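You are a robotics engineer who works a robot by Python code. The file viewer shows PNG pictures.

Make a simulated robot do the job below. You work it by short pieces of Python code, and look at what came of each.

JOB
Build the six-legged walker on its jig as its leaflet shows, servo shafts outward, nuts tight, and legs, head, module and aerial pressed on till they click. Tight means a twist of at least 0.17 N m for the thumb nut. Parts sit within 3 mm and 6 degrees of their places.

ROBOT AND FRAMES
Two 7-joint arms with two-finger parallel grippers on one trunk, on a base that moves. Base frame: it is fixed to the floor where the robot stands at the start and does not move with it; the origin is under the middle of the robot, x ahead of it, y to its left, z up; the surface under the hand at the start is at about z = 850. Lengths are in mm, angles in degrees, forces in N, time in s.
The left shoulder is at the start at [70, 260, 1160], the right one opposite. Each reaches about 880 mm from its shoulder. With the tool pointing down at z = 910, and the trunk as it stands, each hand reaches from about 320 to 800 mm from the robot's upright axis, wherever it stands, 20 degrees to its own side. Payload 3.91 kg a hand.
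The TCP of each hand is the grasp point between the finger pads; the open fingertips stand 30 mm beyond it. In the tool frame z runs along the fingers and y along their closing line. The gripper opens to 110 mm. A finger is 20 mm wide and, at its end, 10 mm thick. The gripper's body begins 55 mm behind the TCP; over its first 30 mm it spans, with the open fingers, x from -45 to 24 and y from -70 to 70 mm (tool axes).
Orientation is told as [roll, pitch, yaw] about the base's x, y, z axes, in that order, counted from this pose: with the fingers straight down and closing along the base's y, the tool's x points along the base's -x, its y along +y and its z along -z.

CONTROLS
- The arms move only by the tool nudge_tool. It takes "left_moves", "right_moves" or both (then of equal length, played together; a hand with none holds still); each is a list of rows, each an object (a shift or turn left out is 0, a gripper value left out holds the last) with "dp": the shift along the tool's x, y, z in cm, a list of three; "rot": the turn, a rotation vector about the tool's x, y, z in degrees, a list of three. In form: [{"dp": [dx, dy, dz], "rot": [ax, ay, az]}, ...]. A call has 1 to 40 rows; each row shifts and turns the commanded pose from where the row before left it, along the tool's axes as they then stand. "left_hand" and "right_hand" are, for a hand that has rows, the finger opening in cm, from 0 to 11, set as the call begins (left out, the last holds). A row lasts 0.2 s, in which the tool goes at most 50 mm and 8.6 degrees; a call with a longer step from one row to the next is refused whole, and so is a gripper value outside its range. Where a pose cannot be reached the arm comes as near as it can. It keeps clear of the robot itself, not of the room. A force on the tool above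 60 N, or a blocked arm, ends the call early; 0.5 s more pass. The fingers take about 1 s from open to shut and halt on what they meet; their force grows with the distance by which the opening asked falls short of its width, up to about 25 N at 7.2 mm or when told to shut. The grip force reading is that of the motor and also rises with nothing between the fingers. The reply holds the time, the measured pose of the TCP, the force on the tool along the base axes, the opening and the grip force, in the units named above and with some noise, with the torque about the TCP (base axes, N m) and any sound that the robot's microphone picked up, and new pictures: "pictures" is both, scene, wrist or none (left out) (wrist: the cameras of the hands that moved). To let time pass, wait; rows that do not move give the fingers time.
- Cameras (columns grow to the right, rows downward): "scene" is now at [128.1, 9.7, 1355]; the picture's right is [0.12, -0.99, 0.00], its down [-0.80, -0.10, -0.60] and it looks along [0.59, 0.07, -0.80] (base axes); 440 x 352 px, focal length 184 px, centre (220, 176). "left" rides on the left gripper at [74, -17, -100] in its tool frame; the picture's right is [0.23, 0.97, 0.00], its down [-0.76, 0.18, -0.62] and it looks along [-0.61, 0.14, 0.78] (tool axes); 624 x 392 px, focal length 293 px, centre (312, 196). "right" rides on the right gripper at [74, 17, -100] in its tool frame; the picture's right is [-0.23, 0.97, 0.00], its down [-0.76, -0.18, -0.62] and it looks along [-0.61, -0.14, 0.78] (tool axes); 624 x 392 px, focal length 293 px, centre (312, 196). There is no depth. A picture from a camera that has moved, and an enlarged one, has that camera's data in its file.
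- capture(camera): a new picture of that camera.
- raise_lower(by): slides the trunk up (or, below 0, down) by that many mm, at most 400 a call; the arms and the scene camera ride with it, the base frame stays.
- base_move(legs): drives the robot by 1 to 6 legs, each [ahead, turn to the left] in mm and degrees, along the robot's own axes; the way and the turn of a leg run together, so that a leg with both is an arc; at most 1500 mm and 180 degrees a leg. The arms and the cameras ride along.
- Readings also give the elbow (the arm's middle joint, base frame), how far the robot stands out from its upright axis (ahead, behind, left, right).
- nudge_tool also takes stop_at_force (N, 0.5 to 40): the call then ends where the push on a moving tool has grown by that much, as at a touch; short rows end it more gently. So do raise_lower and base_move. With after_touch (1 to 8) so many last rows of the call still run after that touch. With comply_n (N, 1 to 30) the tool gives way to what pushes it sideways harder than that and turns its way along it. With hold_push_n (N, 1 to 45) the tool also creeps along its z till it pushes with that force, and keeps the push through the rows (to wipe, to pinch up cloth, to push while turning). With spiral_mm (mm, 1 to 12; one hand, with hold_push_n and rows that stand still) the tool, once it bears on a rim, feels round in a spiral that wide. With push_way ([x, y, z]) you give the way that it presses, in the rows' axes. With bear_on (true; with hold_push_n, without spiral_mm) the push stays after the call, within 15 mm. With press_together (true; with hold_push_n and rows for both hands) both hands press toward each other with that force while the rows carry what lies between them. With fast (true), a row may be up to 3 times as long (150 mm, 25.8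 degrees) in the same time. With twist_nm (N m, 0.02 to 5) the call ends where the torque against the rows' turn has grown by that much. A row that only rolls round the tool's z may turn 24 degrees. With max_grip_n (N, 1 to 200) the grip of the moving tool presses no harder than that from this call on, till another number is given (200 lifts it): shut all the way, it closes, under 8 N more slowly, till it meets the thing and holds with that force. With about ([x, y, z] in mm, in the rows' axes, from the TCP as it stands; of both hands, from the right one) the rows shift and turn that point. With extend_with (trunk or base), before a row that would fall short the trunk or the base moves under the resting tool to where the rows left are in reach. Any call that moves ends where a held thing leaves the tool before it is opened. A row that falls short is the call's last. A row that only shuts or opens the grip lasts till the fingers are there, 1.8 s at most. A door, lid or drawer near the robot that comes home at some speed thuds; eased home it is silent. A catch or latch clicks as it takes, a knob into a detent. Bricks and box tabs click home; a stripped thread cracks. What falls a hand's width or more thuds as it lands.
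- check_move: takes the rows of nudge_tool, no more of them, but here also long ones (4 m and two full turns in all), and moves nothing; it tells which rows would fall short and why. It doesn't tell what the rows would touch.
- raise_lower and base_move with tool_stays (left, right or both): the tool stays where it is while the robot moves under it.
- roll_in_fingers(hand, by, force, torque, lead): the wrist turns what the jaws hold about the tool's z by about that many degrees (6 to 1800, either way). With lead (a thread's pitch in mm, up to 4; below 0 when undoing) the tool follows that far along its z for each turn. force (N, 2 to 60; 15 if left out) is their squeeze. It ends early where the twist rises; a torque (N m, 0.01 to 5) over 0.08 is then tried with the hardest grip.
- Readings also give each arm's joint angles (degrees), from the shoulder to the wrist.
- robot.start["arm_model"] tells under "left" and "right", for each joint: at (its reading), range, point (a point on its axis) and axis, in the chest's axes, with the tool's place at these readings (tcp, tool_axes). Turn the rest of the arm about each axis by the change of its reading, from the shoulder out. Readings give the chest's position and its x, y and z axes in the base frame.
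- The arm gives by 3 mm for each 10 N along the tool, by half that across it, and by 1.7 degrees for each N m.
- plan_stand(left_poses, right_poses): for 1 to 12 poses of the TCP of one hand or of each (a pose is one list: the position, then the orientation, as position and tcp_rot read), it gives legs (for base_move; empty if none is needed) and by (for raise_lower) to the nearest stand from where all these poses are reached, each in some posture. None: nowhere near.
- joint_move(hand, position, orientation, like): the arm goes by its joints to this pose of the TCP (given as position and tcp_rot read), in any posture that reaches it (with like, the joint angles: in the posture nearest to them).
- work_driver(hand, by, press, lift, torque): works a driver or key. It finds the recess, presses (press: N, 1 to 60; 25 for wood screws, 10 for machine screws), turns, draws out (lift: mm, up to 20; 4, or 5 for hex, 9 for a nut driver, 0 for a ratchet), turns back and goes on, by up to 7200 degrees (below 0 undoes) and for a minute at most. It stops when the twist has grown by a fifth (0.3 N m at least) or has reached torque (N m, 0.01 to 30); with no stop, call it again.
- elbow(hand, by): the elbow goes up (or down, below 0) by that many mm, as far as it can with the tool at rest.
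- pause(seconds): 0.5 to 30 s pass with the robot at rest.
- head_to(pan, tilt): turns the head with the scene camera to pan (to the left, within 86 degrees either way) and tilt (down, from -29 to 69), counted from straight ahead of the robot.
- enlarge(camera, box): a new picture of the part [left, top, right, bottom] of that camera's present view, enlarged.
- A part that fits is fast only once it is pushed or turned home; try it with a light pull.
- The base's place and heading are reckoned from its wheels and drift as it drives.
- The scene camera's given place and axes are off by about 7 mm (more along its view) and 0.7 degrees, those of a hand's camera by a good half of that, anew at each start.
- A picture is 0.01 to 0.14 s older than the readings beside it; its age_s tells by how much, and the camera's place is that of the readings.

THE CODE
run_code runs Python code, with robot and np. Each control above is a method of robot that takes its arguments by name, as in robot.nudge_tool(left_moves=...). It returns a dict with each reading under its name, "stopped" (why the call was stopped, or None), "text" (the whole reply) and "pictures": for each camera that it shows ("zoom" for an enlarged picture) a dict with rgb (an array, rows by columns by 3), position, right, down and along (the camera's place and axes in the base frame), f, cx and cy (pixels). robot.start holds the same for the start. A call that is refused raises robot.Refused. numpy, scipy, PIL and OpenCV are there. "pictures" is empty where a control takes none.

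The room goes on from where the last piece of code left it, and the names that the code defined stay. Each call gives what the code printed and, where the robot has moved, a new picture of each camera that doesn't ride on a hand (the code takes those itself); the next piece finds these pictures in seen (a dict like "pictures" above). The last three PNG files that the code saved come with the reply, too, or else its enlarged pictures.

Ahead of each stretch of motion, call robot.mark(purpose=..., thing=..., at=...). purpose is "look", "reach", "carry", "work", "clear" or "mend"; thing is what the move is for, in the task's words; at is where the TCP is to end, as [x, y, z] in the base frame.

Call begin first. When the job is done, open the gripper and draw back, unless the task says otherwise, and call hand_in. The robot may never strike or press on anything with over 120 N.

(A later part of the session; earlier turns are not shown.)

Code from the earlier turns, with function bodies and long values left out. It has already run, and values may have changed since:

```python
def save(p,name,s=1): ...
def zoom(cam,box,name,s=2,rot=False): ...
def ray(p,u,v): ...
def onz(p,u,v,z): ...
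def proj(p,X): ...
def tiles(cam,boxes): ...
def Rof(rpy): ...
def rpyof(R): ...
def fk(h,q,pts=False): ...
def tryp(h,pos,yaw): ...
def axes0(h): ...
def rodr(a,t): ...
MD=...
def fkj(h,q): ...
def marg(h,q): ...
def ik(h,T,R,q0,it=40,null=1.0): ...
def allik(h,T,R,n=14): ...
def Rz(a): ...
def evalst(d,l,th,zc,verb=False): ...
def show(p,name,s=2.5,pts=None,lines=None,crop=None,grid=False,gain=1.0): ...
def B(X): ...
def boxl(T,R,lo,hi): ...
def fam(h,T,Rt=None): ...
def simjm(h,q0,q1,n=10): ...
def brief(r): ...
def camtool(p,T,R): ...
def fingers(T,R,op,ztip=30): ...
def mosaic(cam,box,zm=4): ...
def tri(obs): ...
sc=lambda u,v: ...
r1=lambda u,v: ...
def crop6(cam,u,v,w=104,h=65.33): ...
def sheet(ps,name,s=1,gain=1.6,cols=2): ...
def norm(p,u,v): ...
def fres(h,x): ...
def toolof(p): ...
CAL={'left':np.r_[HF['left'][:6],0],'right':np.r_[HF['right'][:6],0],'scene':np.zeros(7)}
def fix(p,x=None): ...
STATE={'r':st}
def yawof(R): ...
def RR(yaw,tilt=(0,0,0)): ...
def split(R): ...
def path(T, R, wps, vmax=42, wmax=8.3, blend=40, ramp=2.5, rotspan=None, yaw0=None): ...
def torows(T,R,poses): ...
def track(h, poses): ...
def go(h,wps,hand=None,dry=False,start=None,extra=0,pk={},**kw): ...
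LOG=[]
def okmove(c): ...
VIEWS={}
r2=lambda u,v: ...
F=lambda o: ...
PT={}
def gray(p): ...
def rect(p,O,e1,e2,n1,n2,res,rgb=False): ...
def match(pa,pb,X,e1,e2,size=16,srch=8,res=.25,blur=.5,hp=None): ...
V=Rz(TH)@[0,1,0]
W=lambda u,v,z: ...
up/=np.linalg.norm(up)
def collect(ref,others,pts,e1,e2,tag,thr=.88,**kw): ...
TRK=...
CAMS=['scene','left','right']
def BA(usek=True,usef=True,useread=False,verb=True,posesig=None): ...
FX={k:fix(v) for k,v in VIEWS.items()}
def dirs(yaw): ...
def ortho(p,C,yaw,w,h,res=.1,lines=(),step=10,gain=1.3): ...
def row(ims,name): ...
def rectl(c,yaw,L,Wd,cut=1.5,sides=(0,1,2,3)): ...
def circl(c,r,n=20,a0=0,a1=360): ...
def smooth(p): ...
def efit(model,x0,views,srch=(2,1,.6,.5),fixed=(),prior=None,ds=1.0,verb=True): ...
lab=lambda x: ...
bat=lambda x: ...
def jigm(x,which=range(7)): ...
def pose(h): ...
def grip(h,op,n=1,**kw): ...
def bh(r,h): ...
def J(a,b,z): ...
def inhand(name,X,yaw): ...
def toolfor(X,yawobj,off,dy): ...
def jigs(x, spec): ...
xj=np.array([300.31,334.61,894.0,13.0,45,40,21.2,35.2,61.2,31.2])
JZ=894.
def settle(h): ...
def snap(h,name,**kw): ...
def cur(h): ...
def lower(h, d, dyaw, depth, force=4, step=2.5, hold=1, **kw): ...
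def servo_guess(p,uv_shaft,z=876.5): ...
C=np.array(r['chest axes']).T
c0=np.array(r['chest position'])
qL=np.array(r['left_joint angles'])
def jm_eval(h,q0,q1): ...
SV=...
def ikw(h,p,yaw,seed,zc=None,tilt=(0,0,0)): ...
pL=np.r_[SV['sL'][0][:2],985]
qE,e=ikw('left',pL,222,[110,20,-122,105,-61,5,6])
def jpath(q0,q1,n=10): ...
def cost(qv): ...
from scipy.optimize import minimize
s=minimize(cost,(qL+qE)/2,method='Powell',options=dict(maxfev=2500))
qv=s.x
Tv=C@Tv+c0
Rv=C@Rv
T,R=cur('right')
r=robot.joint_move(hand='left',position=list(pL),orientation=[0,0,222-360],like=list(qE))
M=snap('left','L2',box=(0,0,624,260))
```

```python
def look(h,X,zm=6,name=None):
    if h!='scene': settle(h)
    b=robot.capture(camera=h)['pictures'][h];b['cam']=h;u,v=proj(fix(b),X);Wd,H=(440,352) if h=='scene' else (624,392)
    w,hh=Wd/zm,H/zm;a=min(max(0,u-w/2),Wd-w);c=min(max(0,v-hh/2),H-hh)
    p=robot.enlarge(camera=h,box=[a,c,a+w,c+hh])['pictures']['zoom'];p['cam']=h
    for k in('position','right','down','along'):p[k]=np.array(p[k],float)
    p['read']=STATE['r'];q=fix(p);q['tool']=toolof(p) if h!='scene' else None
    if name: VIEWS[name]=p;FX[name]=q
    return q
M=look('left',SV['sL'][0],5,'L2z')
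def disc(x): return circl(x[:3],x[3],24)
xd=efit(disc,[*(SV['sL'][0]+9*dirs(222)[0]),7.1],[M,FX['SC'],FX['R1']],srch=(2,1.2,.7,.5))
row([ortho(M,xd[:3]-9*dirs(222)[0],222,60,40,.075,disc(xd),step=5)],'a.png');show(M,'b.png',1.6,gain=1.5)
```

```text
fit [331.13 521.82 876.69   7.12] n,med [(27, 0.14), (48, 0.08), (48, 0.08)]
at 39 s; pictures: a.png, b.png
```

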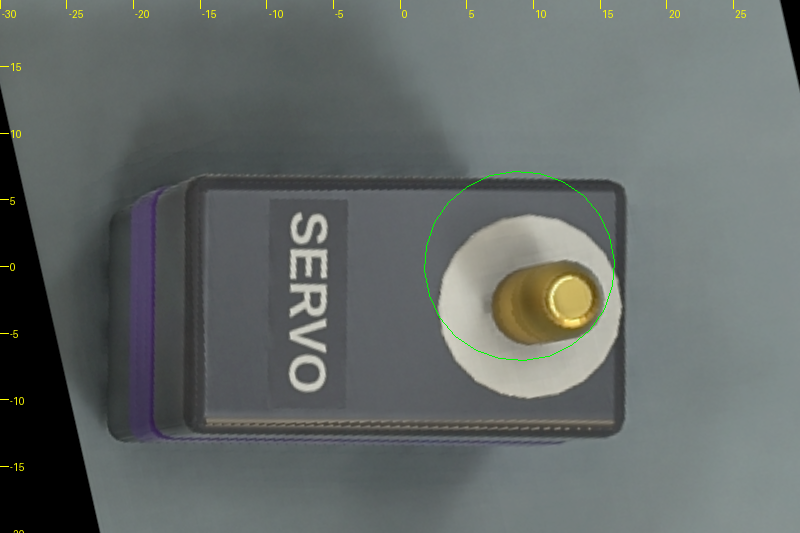

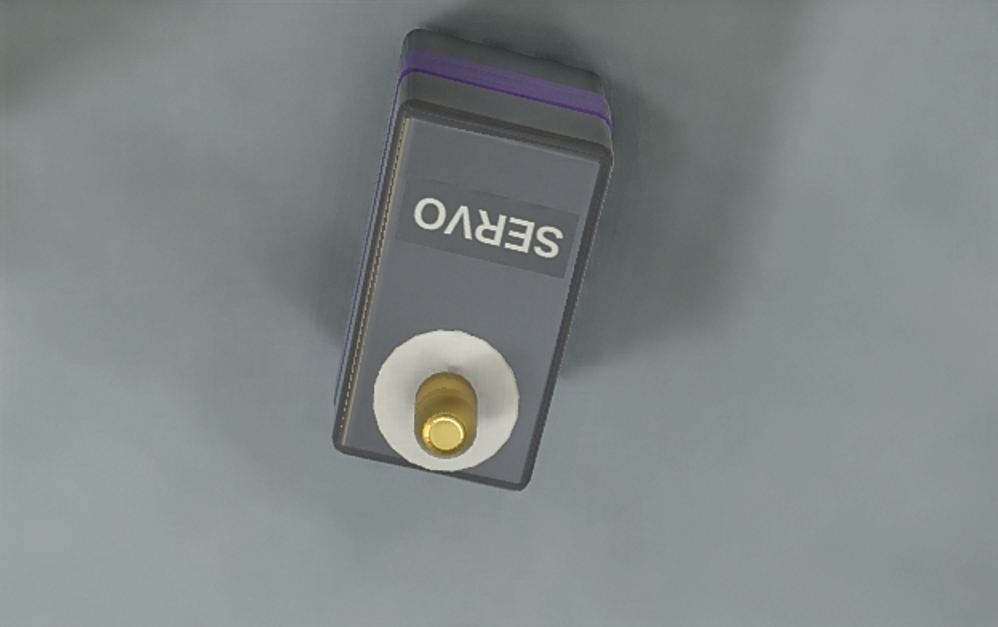

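```python
def addcircle(X,rad,names,tag='free',srch=(3,2,1,.6),tol=.25):
    obs=[]
    for k in names:
        p=FX[k];uv=proj(p,X)
        if not(10<uv[0]<p['rgb'].shape[1]-10 and 10<uv[1]<p['rgb'].shape[0]-10): continue
        Xi=X if not isinstance(names,dict) else onz(p,*names[k],X[2]) if names[k] else X
        x=efit(disc,[*Xi,rad],[p],srch=srch,fixed=(2,),verb=False,ds=.7)
        print('  ',k,x.round(2),end=';')
        if abs(x[3]-rad)<tol*rad: obs.append((k,*proj(p,x[:3])))
    print()
    if len(obs)>1: TRK.append(dict(X=np.array(X),obs=obs,tag=tag))
def addjig(specs):
    fits={}
    for k,sp in specs.items():
        xx=xj.copy()
        if k in('SC','R1'): xx[:3]=[303.5,335.5,893.5]
        print(k,end=' ');fits[k]=efit(lambda x:jigs(x,sp),xx,[FX[k]],srch=(1.5,.8,.5,.4),fixed=(4,5,6,7,8,9))
    P=[(45,40),(0,40),(-45,40),(45,-40),(0,-40),(-45,-40)]
    for i in range(6):
        for sa in(1,-1):
            for sb in(1,-1):
                a,b=P[i][0]+sa*10.6,P[i][1]+sb*17.6;obs=[]
                for k,sp in specs.items():
                    if i in sp and (0 if sa>0 else 2) in sp[i] and (1 if sb>0 else 3) in sp[i]:
                        x=fits[k];e1,e2=dirs(x[3]);obs.append((k,*proj(FX[k],x[:3]+a*e1+b*e2)))
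                if len(obs)>1: TRK.append(dict(X=J(a,b,JZ),obs=obs,tag='jig',ab=(a,b)))
A4=(0,1,2,3)
TRK=[t for t in TRK if t['tag'] not in('man','jig')]
JS={'SC':{i:A4 for i in range(6)},'R1':{0:A4,3:A4},'R2':{3:A4,4:A4},'R4':{0:A4,1:(0,1,2),3:(1,2,3),4:(0,2,3),5:(3,)},'R7':{0:A4,1:(0,1),3:(1,2,3),4:(0,3),5:(3,)},'R8':{3:A4,4:A4,5:A4},'L2':{0:A4}}
addjig(JS)
cv_=[t['X'] for t in TRK if t['tag']=='free' and 861<t['X'][2]<866];print(np.array(cv_))
for Xc,rad in zip(cv_,(7.5,3.3,7.5,3.3,7.5)): addcircle(Xc,rad,['SC','L1','L2']+(['R1'] if rad<0 or Xc[1]<460 else []))
addcircle(np.array([331.13,521.82,876.69]),7,{'SC':None,'R1':None,'L2z':(446/1.6,400/1.6)})
addcircle(SV['s1'][0]+9*dirs(26)[0],7,['SC','R8'])
addcircle(SV['s5'][0]+9*dirs(64)[0],7,['SC','L1'])
TRK+=collect('L2',['SC','L1'],[PT['lg1']+up*a+V*b for a in np.arange(5,50,7) for b in np.arange(100,300,7)],V,up,'leaf',size=12,srch=8)
print(len(TRK))
for a in[dict(),dict(useread=True),dict(posesig=.5)]: x,X,e=BA(False,False,**a)
```

```text
SC fit [304.16 335.37 893.85  13.16  45.    40.    21.2   35.2   61.2   31.2 ] n,med [(600, 0.04)]
R1 fit [302.73 335.74 893.91  13.05  45.    40.    21.2   35.2   61.2   31.2 ] n,med [(200, 0.07)]
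R2 fit [301.52 334.62 894.74  13.06  45.    40.    21.2   35.2   61.2   31.2 ] n,med [(170, 0.04)]
R4 fit [300.37 334.6  894.2   12.99  45.    40.    21.2   35.2   61.2   31.2 ] n,med [(316, 0.05)]
R7 fit [300.74 334.2  894.88  12.88  45.    40.    21.2   35.2   61.2   31.2 ] n,med [(270, 0.04)]
R8 fit [299.82 335.25 894.07  13.05  45.    40.    21.2   35.2   61.2   31.2 ] n,med [(300, 0.05)]
L2 fit [298.22 333.52 892.3   12.89  45.    40.    21.2   35.2   61.2   31.2 ] n,med [(100, 0.04)]
[[430.3  524.16 863.38]
 [435.55 497.23 863.13]
 [445.15 448.04 863.73]
 [455.23 399.18 863.91]
 [460.42 371.28 864.79]]
   SC [430.35 524.01 863.38   7.54];   L1 [429.95 524.01 863.38   7.8 ];   L2 [429.85 525.92 863.38   6.32];
   SC [435.85 496.61 863.13   3.14];   L1 [435.41 496.53 863.13   3.44];   L2 [434.29 497.11 863.13   1.27];
   SC [445.58 447.68 863.73   7.62];   L1 [445.18 447.69 863.73   7.85];   L2 [441.48 449.41 863.73   7.84];   R1 [445.43 447.74 863.73   7.53];
   SC [455.11 398.73 863.91   3.18];   L2 [453.76 399.54 863.91   0.  ];   R1 [455.01 398.81 863.91   3.01];
   SC [460.3  371.16 864.79   7.56];   L2 [461.11 373.81 864.79   7.33];   R1 [460.29 371.3  864.79   7.39];
   SC [331.   521.8  876.69   7.12];   R1 [331.13 521.91 876.69   7.2 ];   L2z [328.55 523.55 876.69   6.85];
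   SC [318.85 142.85 876.     6.99];   R8 [317.18 142.29 876.     7.1 ];
   SC [325.24 902.12 876.     7.04];   L1 [324.82 902.61 876.     7.04];
308
cost 139.4 pad 19.24 fing 0.51
[[-8.31  3.56  0.55  0.01 -0.35  0.58 -0.   -0.  ]
 [ 0.85 -1.99 -6.22 -0.12 -0.27 -0.42 -0.    0.  ]
 [-9.3  -3.14 10.65  0.56  0.52 -0.62 -0.    0.  ]]
{'L1': np.float64(0.23), 'L2': np.float64(6.1), 'L2z': np.float64(3.28), 'R1': np.float64(0.2), 'R2': np.float64(0.33), 'R4': np.float64(1.51), 'R7': np.float64(3.11), 'R8': np.float64(1.92), 'SC': np.float64(0.2)} 
free z [848.4 846.5 846.7 845.9 860.6 860.3 860.7 859.5 860.2 870.  845.2 847.7 863.7 891.4 872.4 859.5 860.5 861.5 859.8 861.8 874.7 875.3 871. ]
cost 108.4 pad 19.25 fing 0.39
[[-9.37  6.51 -1.01 -0.13 -0.45  0.44  0.   -0.  ]
 [ 0.89 -1.2  -6.13 -0.13  0.01 -0.44  0.    0.  ]
 [-8.8  -2.91 11.    0.84  0.53 -0.73 -0.    0.  ]]
{'L1': np.float64(0.15), 'L2': np.float64(1.97), 'L2z': np.float64(0.08), 'R1': np.float64(0.15), 'R2': np.float64(0.25), 'R4': np.float64(1.95), 'R7': np.float64(1.41), 'R8': np.float64(2.79), 'SC': np.float64(0.11)} 
free z [850.5 848.6 848.4 847.7 862.1 861.8 862.3 861.6 862.4 870.8 847.2 849.7 865.6 893.4 874.4 859.7 862.  862.4 862.  862.6 874.7 873.  873.1]
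cost 95.6 pad 19.2 fing 0.41
[[-6.76  2.94  0.14  0.1  -0.16  0.57  0.   -0.  ]
 [ 0.43 -1.92 -6.29 -0.26 -0.27 -0.44 -0.    0.  ]
 [-9.69 -3.61 10.56  0.41  0.37 -0.62 -0.    0.  ]]
{'L1': np.float64(0.18), 'L2': np.float64(1.65), 'L2z': np.float64(0.64), 'R1': np.float64(0.16), 'R2': np.float64(0.28), 'R4': np.float64(0.35), 'R7': np.float64(0.53), 'R8': np.float64(0.19), 'SC': np.float64(0.14)} [[-0.02 -0.17 -0.08]
 [ 0.91 -0.24  0.12]
 [ 0.26 -0.12 -0.02]
 [-0.45 -0.39  0.7 ]
 [-1.31  0.09 -0.61]
 [ 0.25  0.11  0.21]
 [-0.06  0.51 -0.36]
 [ 0.46  0.17  0.04]
 [-0.03  0.03 -0.01]]
free z [851.1 849.1 848.4 847.8 862.1 861.8 862.1 861.5 862.2 870.1 846.8 849.2 865.3 893.5 875.  859.5 861.9 861.9 861.9 862.  874.5 874.  874.4]
at 39 s; pictures: none, as the robot has not moved
```

```python
TRK=[t for t in TRK if not(t['tag']=='free' and any(o[0]=='L2' for o in t['obs']))]
for Xc,rad,uv in zip(cv_,(7.7,3.3,7.7,3.3,7.7),[(1020,39),(1072,115),(1154,229),(1220,324),(1253,371)]):
    nm={'SC':None,'L2':(uv[0]/.8,uv[1]/.8)}
    if Xc[1]>440:nm['L1']=None
    if Xc[1]<460:nm['R1']=None
    addcircle(Xc,rad,nm,srch=(1,.6,.5))
x,X,e=BA(False,False,posesig=.8)
x2,X2,e2=BA(False,False,posesig=.8,useread=True)
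for i,c in enumerate(CAMS): CAL[c]=np.r_[((x+x2)/2)[8*i:8*i+6],0]
print(CAL)
FX={k:fix(v) for k,v in VIEWS.items()}
M=look('left',SV['sL'][0],5,'L2z')
xd=efit(disc,[328.5,523.5,875,7],[M],srch=(2,1.2,.7,.5),fixed=(3,))
def srv(x,sides=(0,1,2,3)):
    # x: centre x,y, top z, heading, L, W, shaft offset, disc radius, edge drop
    c=np.array(x[:3]);return circl(c+x[6]*dirs(x[3])[0],x[7],24)+rectl(c-[0,0,x[8]],x[3],x[4],x[5],2,sides)
xs=efit(lambda x:srv(x,(0,1)),[*(xd[:3]-9*dirs(222)[0]),221.5,34,20,9,7,1],[M],srch=(1,.6,.4),fixed=(7,8,4,5))
row([ortho(M,xs[:3],xs[3],60,40,.075,srv(xs),step=5)],'a.png')
```

```text
SC [430.36 524.01 863.38   7.54];   L2 [426.52 524.65 863.38   7.87];   L1 [429.95 524.01 863.38   7.8 ];
   SC [435.84 496.63 863.13   3.14];   L2 [431.87 497.55 863.13   3.57];   L1 [435.42 496.52 863.13   3.44];
   SC [445.58 447.68 863.73   7.62];   L2 [441.48 449.41 863.73   7.84];   L1 [445.18 447.69 863.73   7.85];   R1 [445.43 447.75 863.73   7.52];
   SC [455.12 398.73 863.91   3.17];   L2 [450.89 401.53 863.91   3.52];   R1 [455.02 398.8  863.91   3.02];
   SC [460.29 371.16 864.79   7.56];   L2 [456.12 375.14 864.79   7.76];   R1 [460.28 371.29 864.79   7.4 ];
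cost 78.7 pad 19.2 fing 0.36
[[-6.45  3.29 -0.2   0.07 -0.13  0.53  0.   -0.  ]
 [ 0.56 -1.89 -6.2  -0.21 -0.25 -0.44 -0.    0.  ]
 [-9.64 -3.71 10.6   0.43  0.33 -0.67 -0.    0.  ]]
{'L1': np.float64(0.18), 'L2': np.float64(0.34), 'L2z': np.float64(0.32), 'R1': np.float64(0.15), 'R2': np.float64(0.26), 'R4': np.float64(0.4), 'R7': np.float64(0.44), 'R8': np.float64(0.17), 'SC': np.float64(0.13)} [[-0.14 -0.33 -0.27]
 [ 1.28 -0.2   0.23]
 [ 0.35 -0.17 -0.03]
 [-0.7  -0.8   0.85]
 [-1.44  0.19 -0.65]
 [ 0.27  0.3   0.15]
 [-0.07  0.7  -0.47]
 [ 0.53  0.24  0.19]
 [-0.07  0.06 -0.02]]
free z [851.6 849.5 848.9 848.4 862.5 862.1 862.4 861.6 862.3 870.1 846.7 849.1 865.1 893.6 875.3 862.2 862.  874.8 873.8 875.8 862.4 862.1 862.2 861.6 861.8]
cost 73.3 pad 19.22 fing 0.28
[[-7.49  4.69 -1.31  0.04 -0.29  0.42  0.    0.  ]
 [ 0.8  -1.28 -6.15 -0.16 -0.04 -0.4   0.   -0.  ]
 [-9.12 -3.3  10.96  0.72  0.43 -0.76 -0.    0.  ]]
{'L1': np.float64(0.15), 'L2': np.float64(0.2), 'L2z': np.float64(0.3), 'R1': np.float64(0.13), 'R2': np.float64(0.23), 'R4': np.float64(0.57), 'R7': np.float64(0.5), 'R8': np.float64(0.19), 'SC': np.float64(0.11)} [[-0.32  0.02 -0.39]
 [-0.37  0.19 -0.22]
 [-0.3   0.18  0.02]
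 [ 0.42 -0.46  0.14]
 [-0.25  0.35 -0.61]
 [ 0.53 -0.08 -0.18]
 [ 0.66 -0.44  0.64]
 [-0.27  0.14  0.61]
 [-0.09  0.07 -0.03]]
free z [850.3 848.4 848.3 847.8 862.  861.6 862.  861.3 862.1 870.  846.5 849.  865.6 893.7 874.5 861.8 861.7 874.6 873.3 874.7 862.1 861.8 862.  861.5 861.7]
{'left': array([ 0.68, -1.58, -6.18, -0.19, -0.14, -0.42,  0.  ]), 'right': array([-9.38, -3.5 , 10.78,  0.57,  0.38, -0.71,  0.  ]), 'scene': array([-6.97,  3.99, -0.75,  0.05, -0.21,  0.47,  0.  ])}
fit [327.64 522.24 872.18   7.  ] n,med [(48, 0.02)]
fit [334.35 528.22 871.49 221.91  34.    20.     9.25   7.     1.  ] n,med [(93, 0.03)]
at 39 s; pictures: a.png
```

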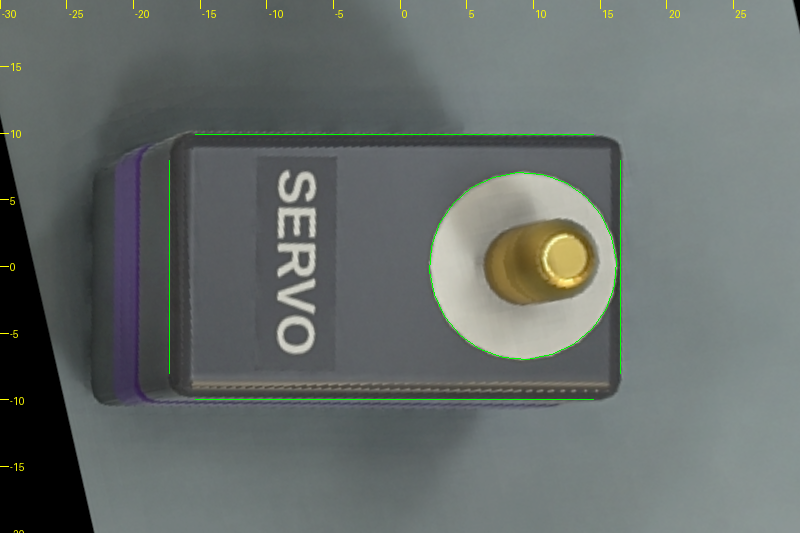

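```python
def srv_fit(M,c,hd,sides=(0,1),srch=(2.5,1.5,.8,.5),zfix=False):
    xd=efit(disc,[*(np.array(c)+9*dirs(hd)[0]),6.96],[M],srch=srch,fixed=(2,3),verb=False)
    xd=efit(disc,xd,[M],srch=(.6,.4),fixed=(2,3) if zfix else (3,),verb=False)
    return efit(lambda x:srv(x,sides),[*(xd[:3]-9*dirs(hd)[0]),hd,34,20,9,6.96,1],[M],srch=(1.2,.6,.4),fixed=(2,4,5,6,7,8))
xs=srv_fit(M,xs[:3],222)
g=np.r_[xs[:2],xs[2]+14.3];yg=xs[3]
r=go('left',[(g+[0,0,45],yg),(g,yg)],hand=38,pk=dict(vmax=22,ramp=3,yaw0=222));bh(r,'left')
r=grip('left',0);bh(r,'left')
M=look('left',xs[:3],4,'L3z');xh=srv_fit(M,xs[:3],yg,sides=(0,))
T,R=M['tool'];off=R.T@(xh[:3]-T);print(off,xh[3]-yawof(R)%360)
show(M,'a.png',1.6,lines=srv(xh),gain=1.5)
```

```text
fit [334.61 528.72 873.38 222.17  34.    20.     9.     6.96   1.  ] n,med [(94, 0.05)]
t=41.2 l p=[335.5, 528.2, 889.2] rot=[0.1, 0.2, -137.8] F=[0.3, -0.4, -0.1] M=[0.0, -0.01, -0.01] open=37.6 gf=0.1 q=[95, 25, -124, 106, -58, -4, 7] cz=1267.5
t=42.0 l p=[335.6, 528.2, 888.8] rot=[0.1, 0.2, -137.8] F=[-0.2, -0.2, -0.2] M=[0.03, 0.03, -0.03] open=18.9 gf=25.0 q=[95, 25, -124, 106, -58, -4, 7] cz=1267.5
fit [335.64 527.77 873.51 219.65  34.    20.     9.     6.96   1.  ] n,med [(60, 0.04)]
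[ 0.36  0.65 13.64] -2.739728470939639
at 42 s; pictures: scene, a.png
```

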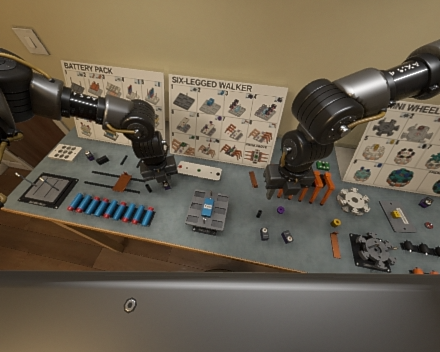

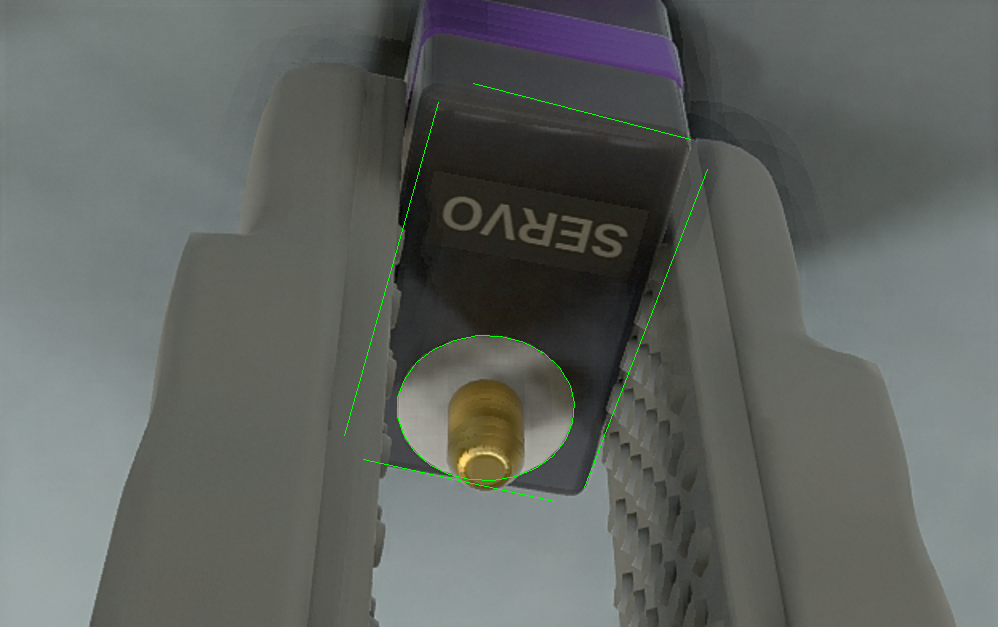

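```python
def held_servo(h,guess,flip=False):
    # disc of the held servo in the tool frame -> centre of its top
    T,R=cur(h);s=1 if flip else -1
    M=look(h,T+R@(guess+[9*s,0,0]),5);T,R=M['tool']
    xd=efit(disc,[*(T+R@(guess+[9*s,0,0])),6.96],[M],srch=(2,1.2,.6),fixed=(2,3),verb=False)
    xd=efit(disc,xd,[M],srch=(.6,.4),fixed=(3,))
    o=R.T@(xd[:3]-T)-[9*s,0,0];show(M,'h.png',1,lines=disc(xd),gain=1.5);return o
off=held_servo('left',np.array([.36,0,13.6]));print(off)
xj[:3]=[300.3,334.7,894.0]
def carry(h,P,y,zfly,yaw0,blend=(40,30),vmax=42,via=(),**kw):
    T,R=cur(h);y0=yawof(R);y0+=360*round((yaw0-y0)/360)
    wp=[(np.r_[T[:2],zfly],y0)]+list(via)+[(np.r_[P[:2],zfly],y),(P,y)]
    bl=[blend[0]]+[60]*len(via)+[blend[1]]
    r=go(h,wp,pk=dict(blend=bl,yaw0=y0,vmax=vmax),**kw)
    if not kw.get('dry'): bh(r,h)
    return r
P,y=toolfor(J(-45,40,JZ+26+5),103,off,0)
robot.mark(purpose='carry',thing='servo to the near left pocket',at=list(P-[0,0,11]))
carry('left',P,y,980,222,blend=(45,25))
M=snap('left','L4',box=(60,0,624,260));show(M,'a.png',.85,lines=jigs(xj,{i:A4 for i in range(6)}))
```

```text
fit [328.66 521.96 873.39   6.96] n,med [(48, 0.03)]
[ 0.29  0.24 13.75]
t=44.9 l p=[286.6, 437.0, 981.7] rot=[-0.1, 0.3, 156.2] F=[0.4, 0.3, 0.4] M=[-0.02, 0.02, 0.01] open=0.0 gf=17.4 q=[106, 17, -119, 128, -62, -2, -32] cz=1270.3 stopped in row 13 (left hand): the held thing left the tool; the commanded pose is now the measured one
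L4 cam-tool [286.8 437.5 981.9] [ -0.23   0.31 156.31] minus reading [0.2 0.5 0.2] [-0.13  0.01  0.11]
at 46 s; pictures: scene, h.png, a.png
```

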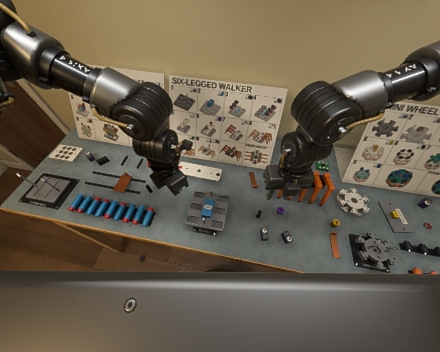

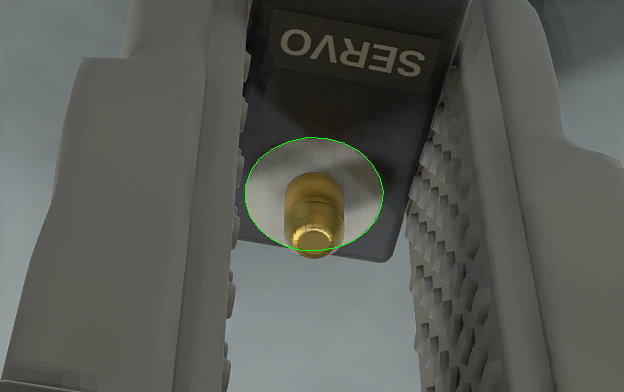

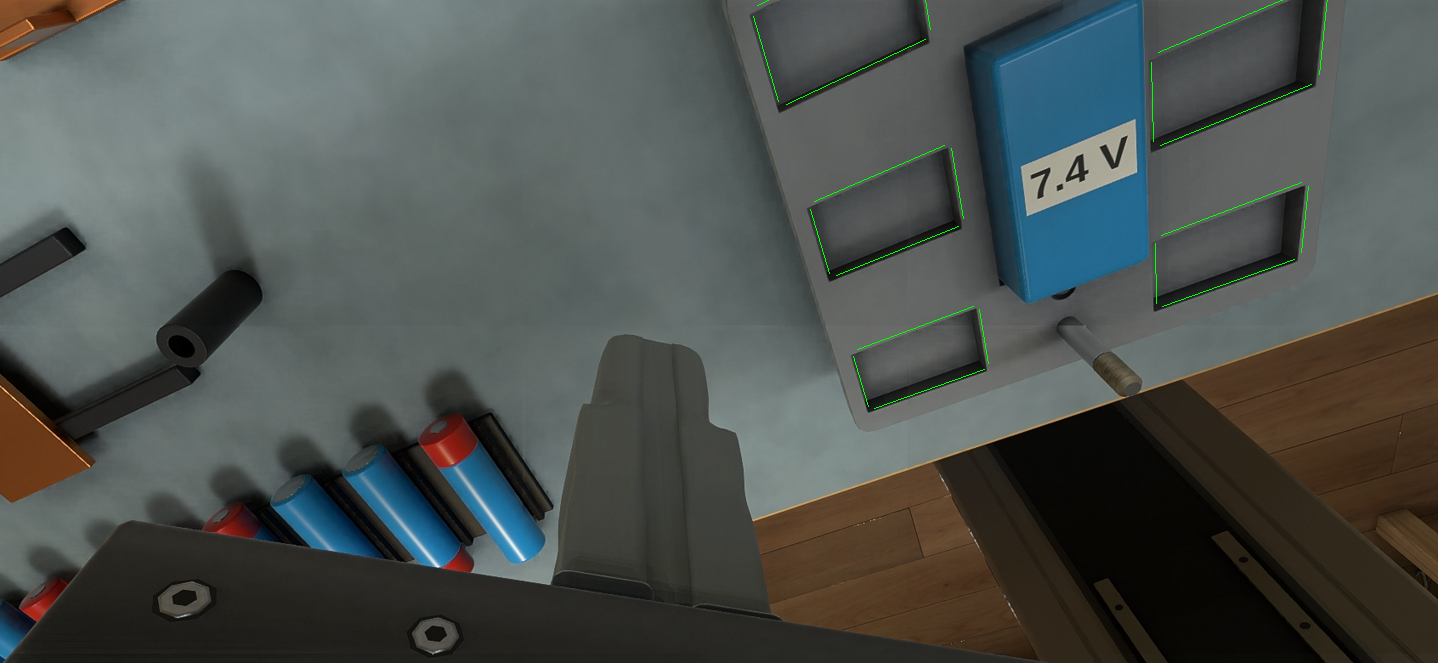

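```python
print(LOG[-1]['text'])
SC2=mosaic('scene',(0,125,440,285),4);show(SC2,'a.png',1)
M=mosaic('right',(0,0,624,260),2);show(M,'b.png',1)
```

```text
time_s: 44.9
left_position: [286.6, 437.0, 981.7]
left_tcp_rot: [-0.1, 0.3, 156.2]
left_ft_force: [0.4, 0.3, 0.4]
left_moment: [-0.02, 0.02, 0.01]
left_opening: 0.0
left_grasp_force: 17.4
left_joint angles: [106.4, 17.3, -119.0, 127.5, -61.6, -1.7, -31.8]
left_elbow: [229.2, 637.5, 1359.9]
right_position: [392.1, 147.9, 998.2]
right_tcp_rot: [0.0, 0.2, -153.7]
right_ft_force: [1.0, -0.9, 0.0]
right_moment: [-0.01, 0.0, 0.03]
right_opening: 40.1
right_grasp_force: 0.1
right_joint angles: [103.7, 22.8, -110.6, 134.2, -70.4, -1.4, 16.4]
right_elbow: [520.1, -29.8, 1346.0]
left joints allow a turn about the tool's z of: [140.0, -200.0]
trunk travel left (down, up): [-779.0, 161.0]
robot x, y, heading: [-20.5, 145.7, 23.9]
stands out: [494.0, 284.0, 424.0, 455.0]
chest position: [-21.4, 145.3, 1270.3]
chest axes: [[0.9142, 0.4054, -0.0005], [-0.4054, 0.9142, -0.0007], [0.0002, 0.0008, 1.0]]
head pan, tilt: [0.1, 56.1]
stopped in row 13 (left hand): the held thing left the tool; the commanded pose is now the measured one
at 46 s; pictures: a.png, b.png
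```

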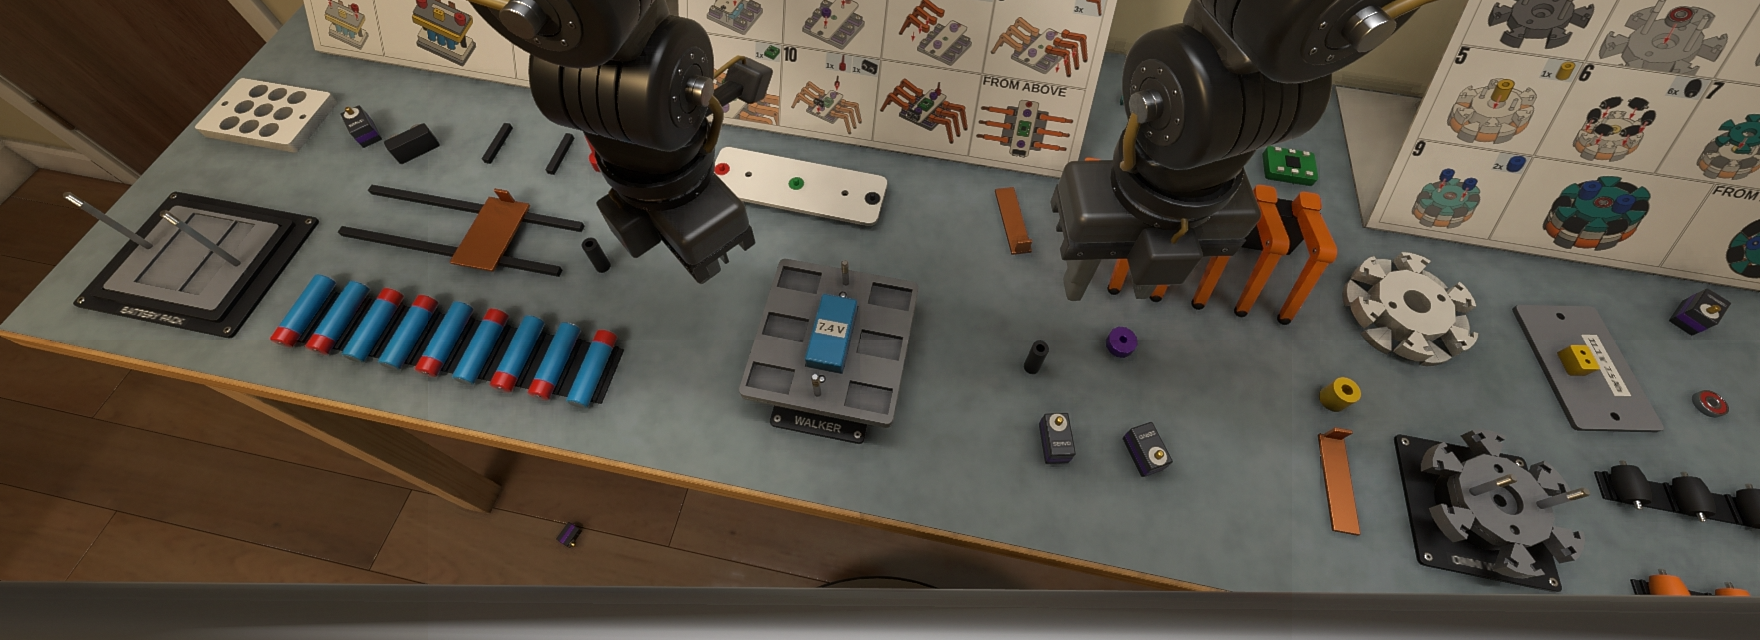

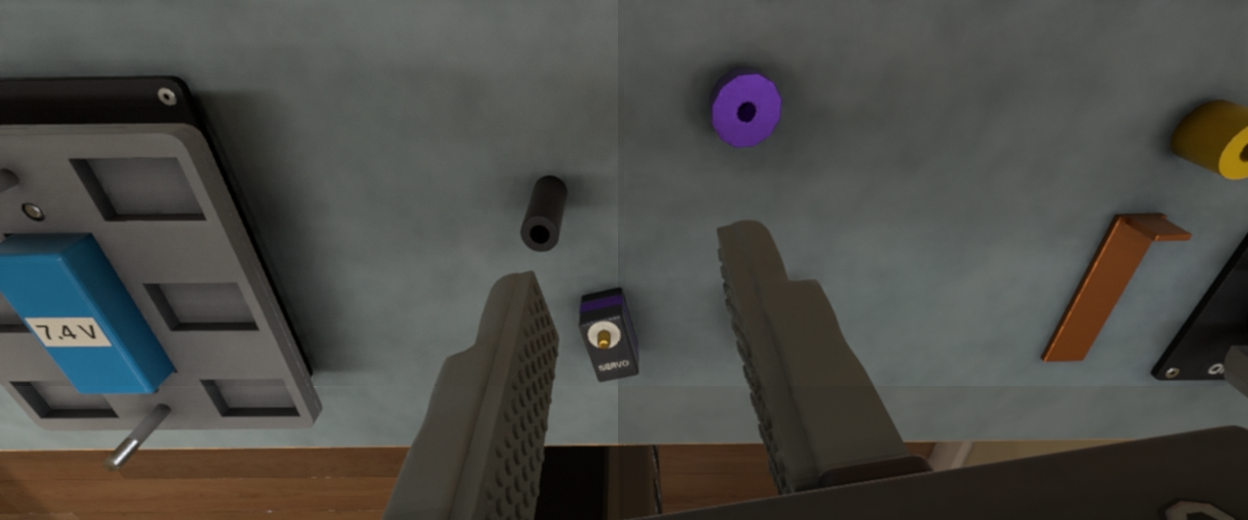

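```python
f2=fix(SC2)
Xf=onz(f2,568,535,12);print(Xf,B(Xf))
print('leg foot',B(onz(f2,487,512,0)),B(onz(f2,502,490,0)),B(onz(f2,455,500,0)))
print('table edge',B(onz(f2,10,340,848)),B(onz(f2,600,470,848)),B(onz(f2,1200,588,848)))
M=look('scene',Xf,6,'SCfloor');show(M,'a.png',2.5,gain=1.6)
row([ortho(M,Xf,0,100,100,.125,gain=1.8)],'b.png')
r=robot.pause(seconds=.5);STATE['r']=r;brief(r)
```

```text
[ 83.61 807.53  12.  ] [255.06 770.74  12.  ]
leg foot [261.82 939.72   0.  ] [303.49 931.47   0.  ] [ 268.84 1008.63    0.  ]
table edge [228.81 978.18 848.  ] [232.64 424.03 848.  ] [245.5  -46.88 848.  ]
t=46.8 stop=None
 l p=[286.5, 436.5, 981.9] rot=[-0.2, 0.3, 156.2] F=[-0.6, 0.0, 0.0] M=[-0.06, 0.02, 0.02] open=0.0 gf=17.6 q=[106, 17, -119, 128, -62, -2, -32]
 r p=[392.1, 147.4, 998.3] rot=[0.0, 0.2, -153.7] F=[1.0, 0.3, 0.0] M=[-0.01, -0.03, 0.05] open=40.1 gf=0.0 q=[104, 23, -111, 134, -70, -1, 16]
 chest=[-20.5, 144.8, 1270.0]
at 47 s; pictures: scene, a.png, b.png
```

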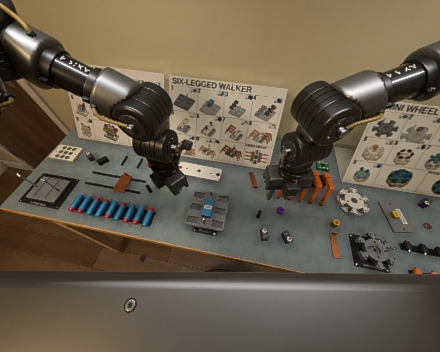

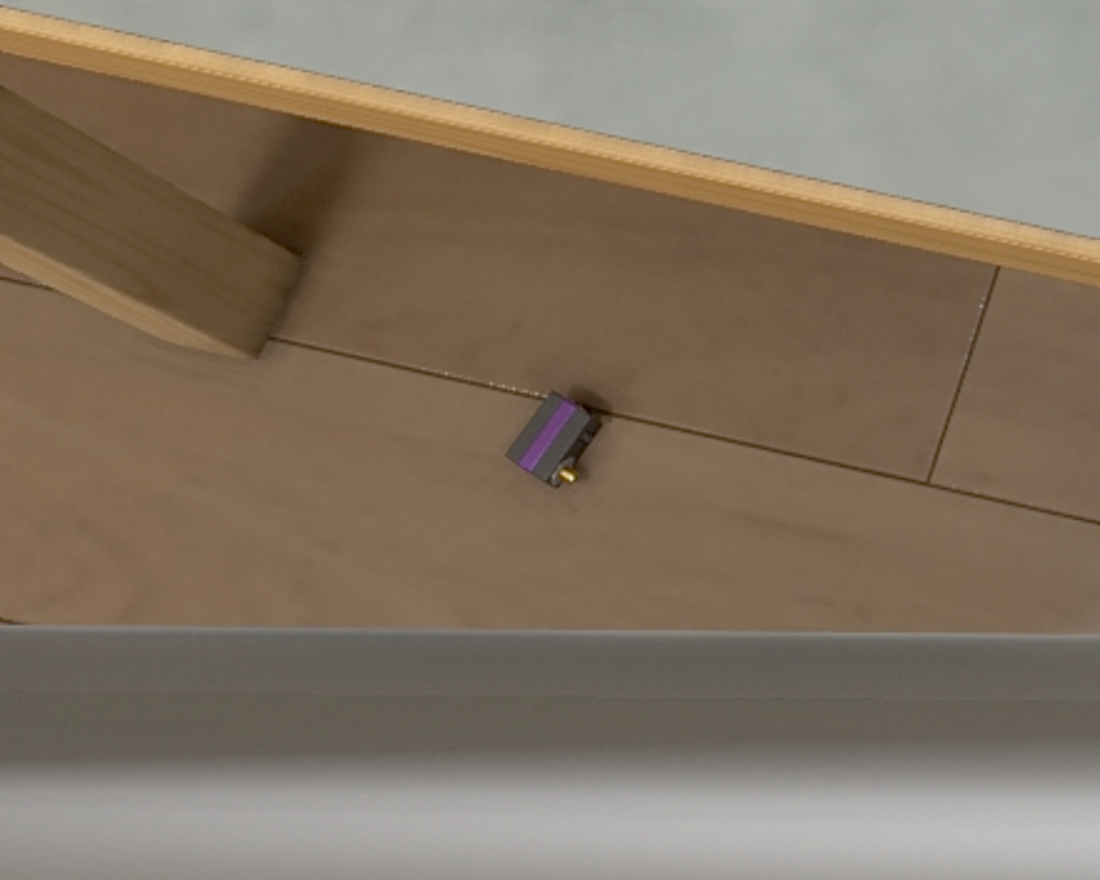

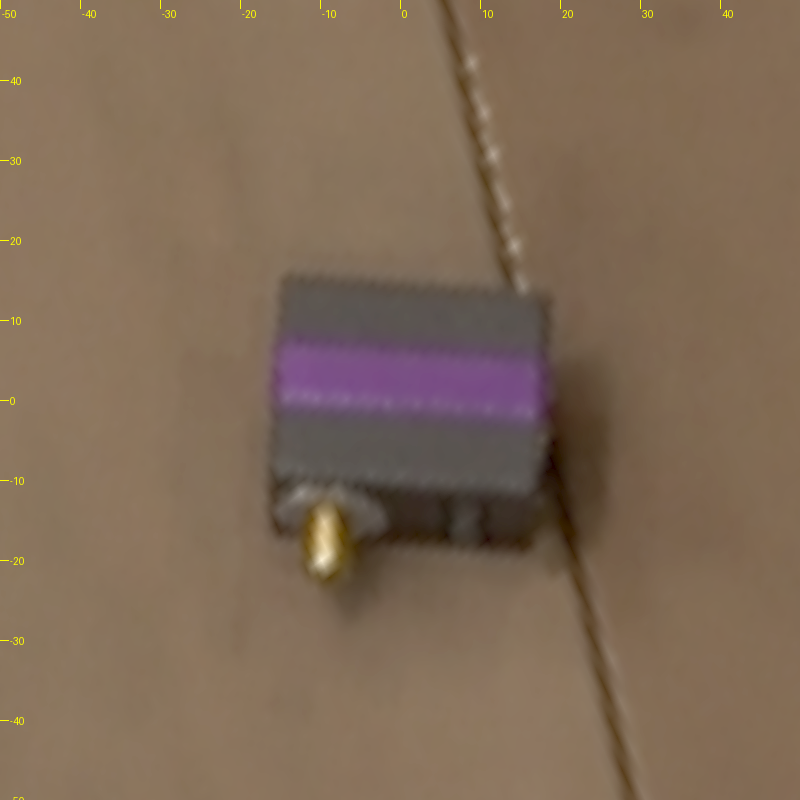

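```python
FLOOR=Xf.copy()
print('pack posts',[B(onz(f2,u,v,862)).round() for u,v in[(147,245),(236,262)]])
for (u0,v0),(u1,v1) in[((147,245),(70,198)),((236,262),(166,215))]:
    b=onz(f2,u0,v0,862);o,d=ray(f2,u1,v1);t=((b-o)[:2]@d[:2])/(d[:2]@d[:2]);print((o+d*t).round())
p5=SV['s5'][0]+[-2.5,0,0]
robot.mark(purpose='reach',thing='servo at the far left',at=[p5[0],p5[1],885])
wp=[(W(490,700,1000),225),(np.r_[p5[:2],950],244)]
go('left',wp,dry=True,pk=dict(yaw0=156,blend=60))
r=go('left',wp,hand=32,pk=dict(yaw0=156,blend=60));bh(r,'left')
M=snap('left','L5',box=(0,0,624,260));show(M,'a.png',.8)
```

```text
pack posts [array([333., 916., 862.]), array([335., 823., 862.])]
[128. 966. 941.]
[150. 876. 942.]
14 rows; ik err 0.0 end [  94.   37. -129.   40.  -67.   30.  -42.] minmarg [ 61.  41.  18.  17.  17.  85. 130.]
every row is in reach
t=50.2 l p=[319.8, 892.7, 947.8] rot=[0.1, 0.1, -116.4] F=[-0.7, -0.2, -0.5] M=[-0.04, 0.0, -0.02] open=31.9 gf=0.1 q=[94, 37, -131, 41, -65, 31, -40] cz=1268.6
L5 cam-tool [319.1 894.9 946.6] [  -0.1    -0.04 -116.32] minus reading [-0.7  2.2 -1.2] [-0.2  -0.14  0.08]
at 50 s; pictures: scene, a.png
```

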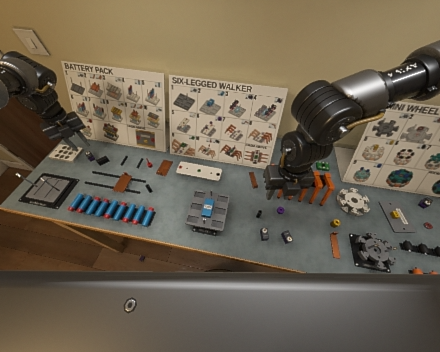

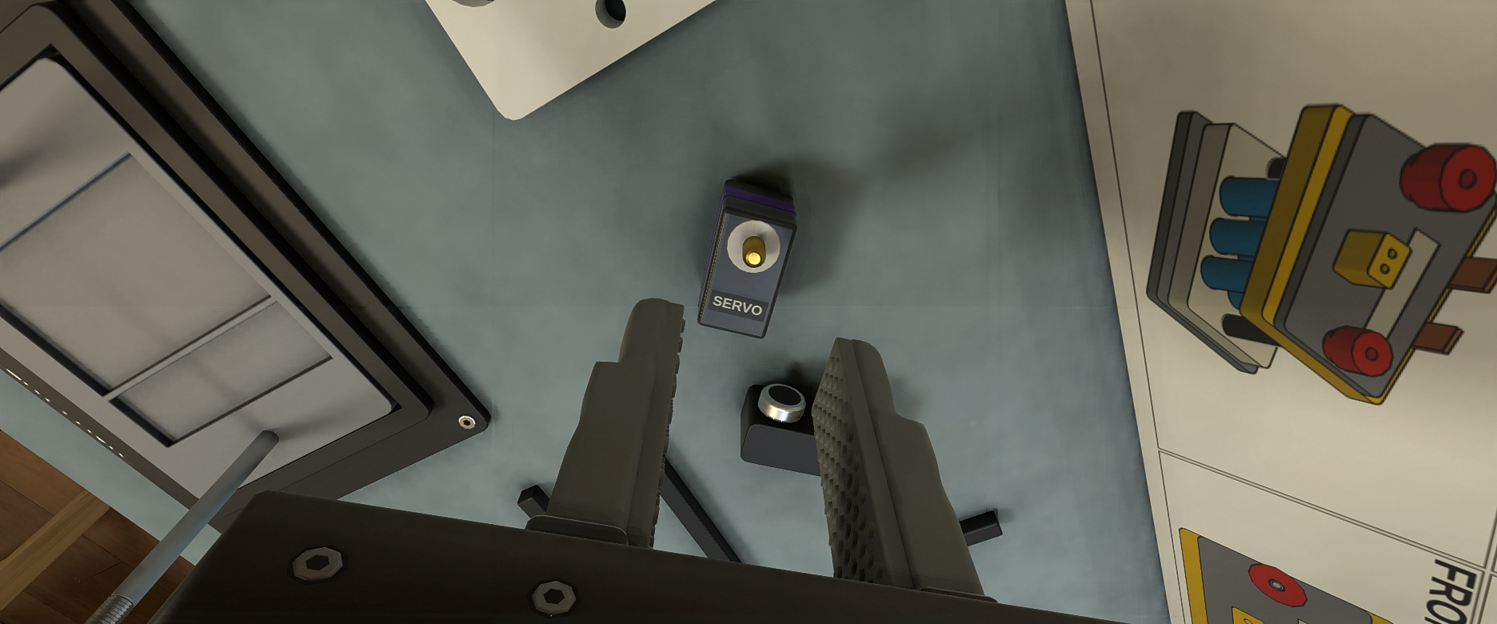

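```python
M=look('left',p5,5,'L5z');xs=srv_fit(M,p5+[0,0,-3],64,sides=(2,3),srch=(3,2,1.2,.6))
row([ortho(M,xs[:3],xs[3],60,40,.075,srv(xs),step=5)],'a.png')
```

```text
fit [317.79 895.62 873.53  61.36  34.    20.     9.     6.96   1.  ] n,med [(94, 0.06)]
at 50 s; pictures: a.png
```

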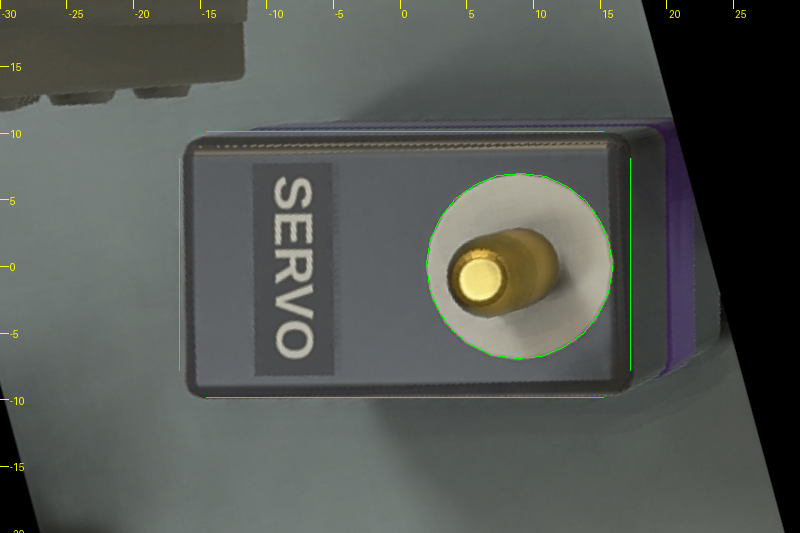

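```python
g=np.r_[xs[:2],xs[2]+11.0];yg=xs[3]+180
r=go('left',[(g+[0,0,35],yg),(g,yg)],pk=dict(vmax=20,ramp=2.5,yaw0=244));bh(r,'left')
r=grip('left',0,max_grip_n=14);bh(r,'left')
off=held_servo('left',np.array([0,0,11.]),flip=True);print(off)
robot.mark(purpose='carry',thing='servo to the near left pocket',at=list(J(-45,40,925)))
T,R=cur('left');r=go('left',[(T+[0,0,14],None)],pk=dict(vmax=8,ramp=1.5));bh(r,'left')
off1=held_servo('left',off,flip=True);print(off1)
r=robot.pause(seconds=1.5);STATE['r']=r;bh(r,'left')
off2=held_servo('left',off,flip=True);print(off2)
M=look('left',T+[0,0,0],3);show(M,'a.png',1.6,gain=1.5)
```

```text
t=51.9 l p=[318.3, 894.9, 886.5] rot=[-0.2, -0.1, -118.6] F=[0.0, 1.4, 0.6] M=[-0.02, 0.0, -0.01] open=31.9 gf=0.2 q=[86, 34, -132, 34, -58, 33, -42] cz=1268.6
t=53.3 l p=[318.0, 895.3, 886.9] rot=[-0.1, -0.1, -118.6] F=[0.2, -0.5, 0.0] M=[0.0, -0.03, -0.02] open=19.0 gf=11.8 q=[86, 34, -132, 34, -58, 33, -42] cz=1268.6
fit [320.87 903.86 875.41   6.96] n,med [(47, 0.03)]
[ 0.04  0.15 12.43]
t=54.4 l p=[318.7, 895.1, 899.7] rot=[-0.1, -0.1, -118.6] F=[-0.6, -0.5, -0.9] M=[0.02, 0.0, -0.01] open=19.0 gf=12.0 q=[88, 35, -132, 36, -60, 33, -42] cz=1268.6
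fit [322.33 904.67 886.77   6.96] n,med [(47, 0.04)]
[ 0.03  0.14 12.44]
t=55.9 l p=[318.6, 895.0, 899.7] rot=[-0.2, -0.1, -118.6] F=[-0.5, -0.6, -0.7] M=[0.0, 0.0, 0.01] open=19.0 gf=12.0 q=[88, 35, -132, 36, -60, 33, -42] cz=1268.6
fit [322.31 904.55 886.62   6.96] n,med [(47, 0.04)]
[ 0.01  0.15 12.49]
at 56 s; pictures: scene, h.png, a.png
```

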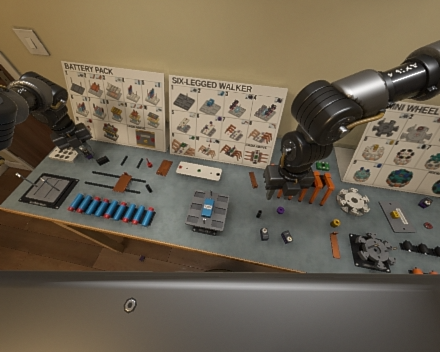

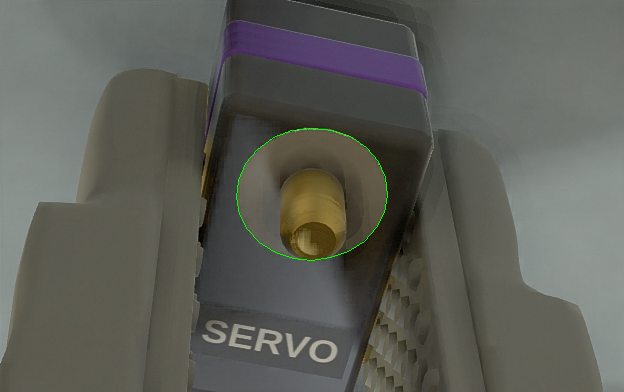

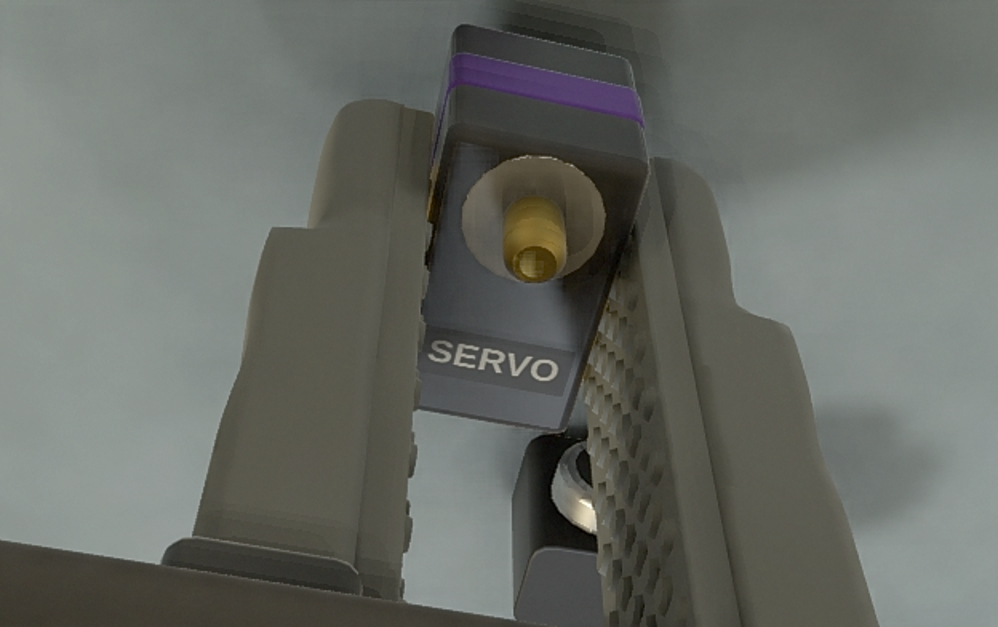

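```python
off=off2
P,y=toolfor(J(-45,40,JZ+26+4.5),283,off,0)
r=carry('left',P,y,965,241,blend=(35,25),vmax=30,via=[(W(450,480,965),268)])
M=snap('left','L6',box=(60,0,624,260));show(M,'a.png',.85,lines=jigs(xj,{i:A4 for i in range(6)}))
```

```text
t=61.2 l p=[248.9, 361.7, 938.1] rot=[-0.1, -0.1, -77.0] F=[-0.2, -0.1, -0.3] M=[-0.02, 0.03, 0.01] open=19.0 gf=11.6 q=[96, 6, -115, 131, -67, -11, 111] cz=1269.8
L6 cam-tool [248.6 361.5 938.3] [ -0.07  -0.01 -76.95] minus reading [-0.3 -0.2  0.2] [0.03 0.09 0.05]
at 61 s; pictures: scene, a.png
```

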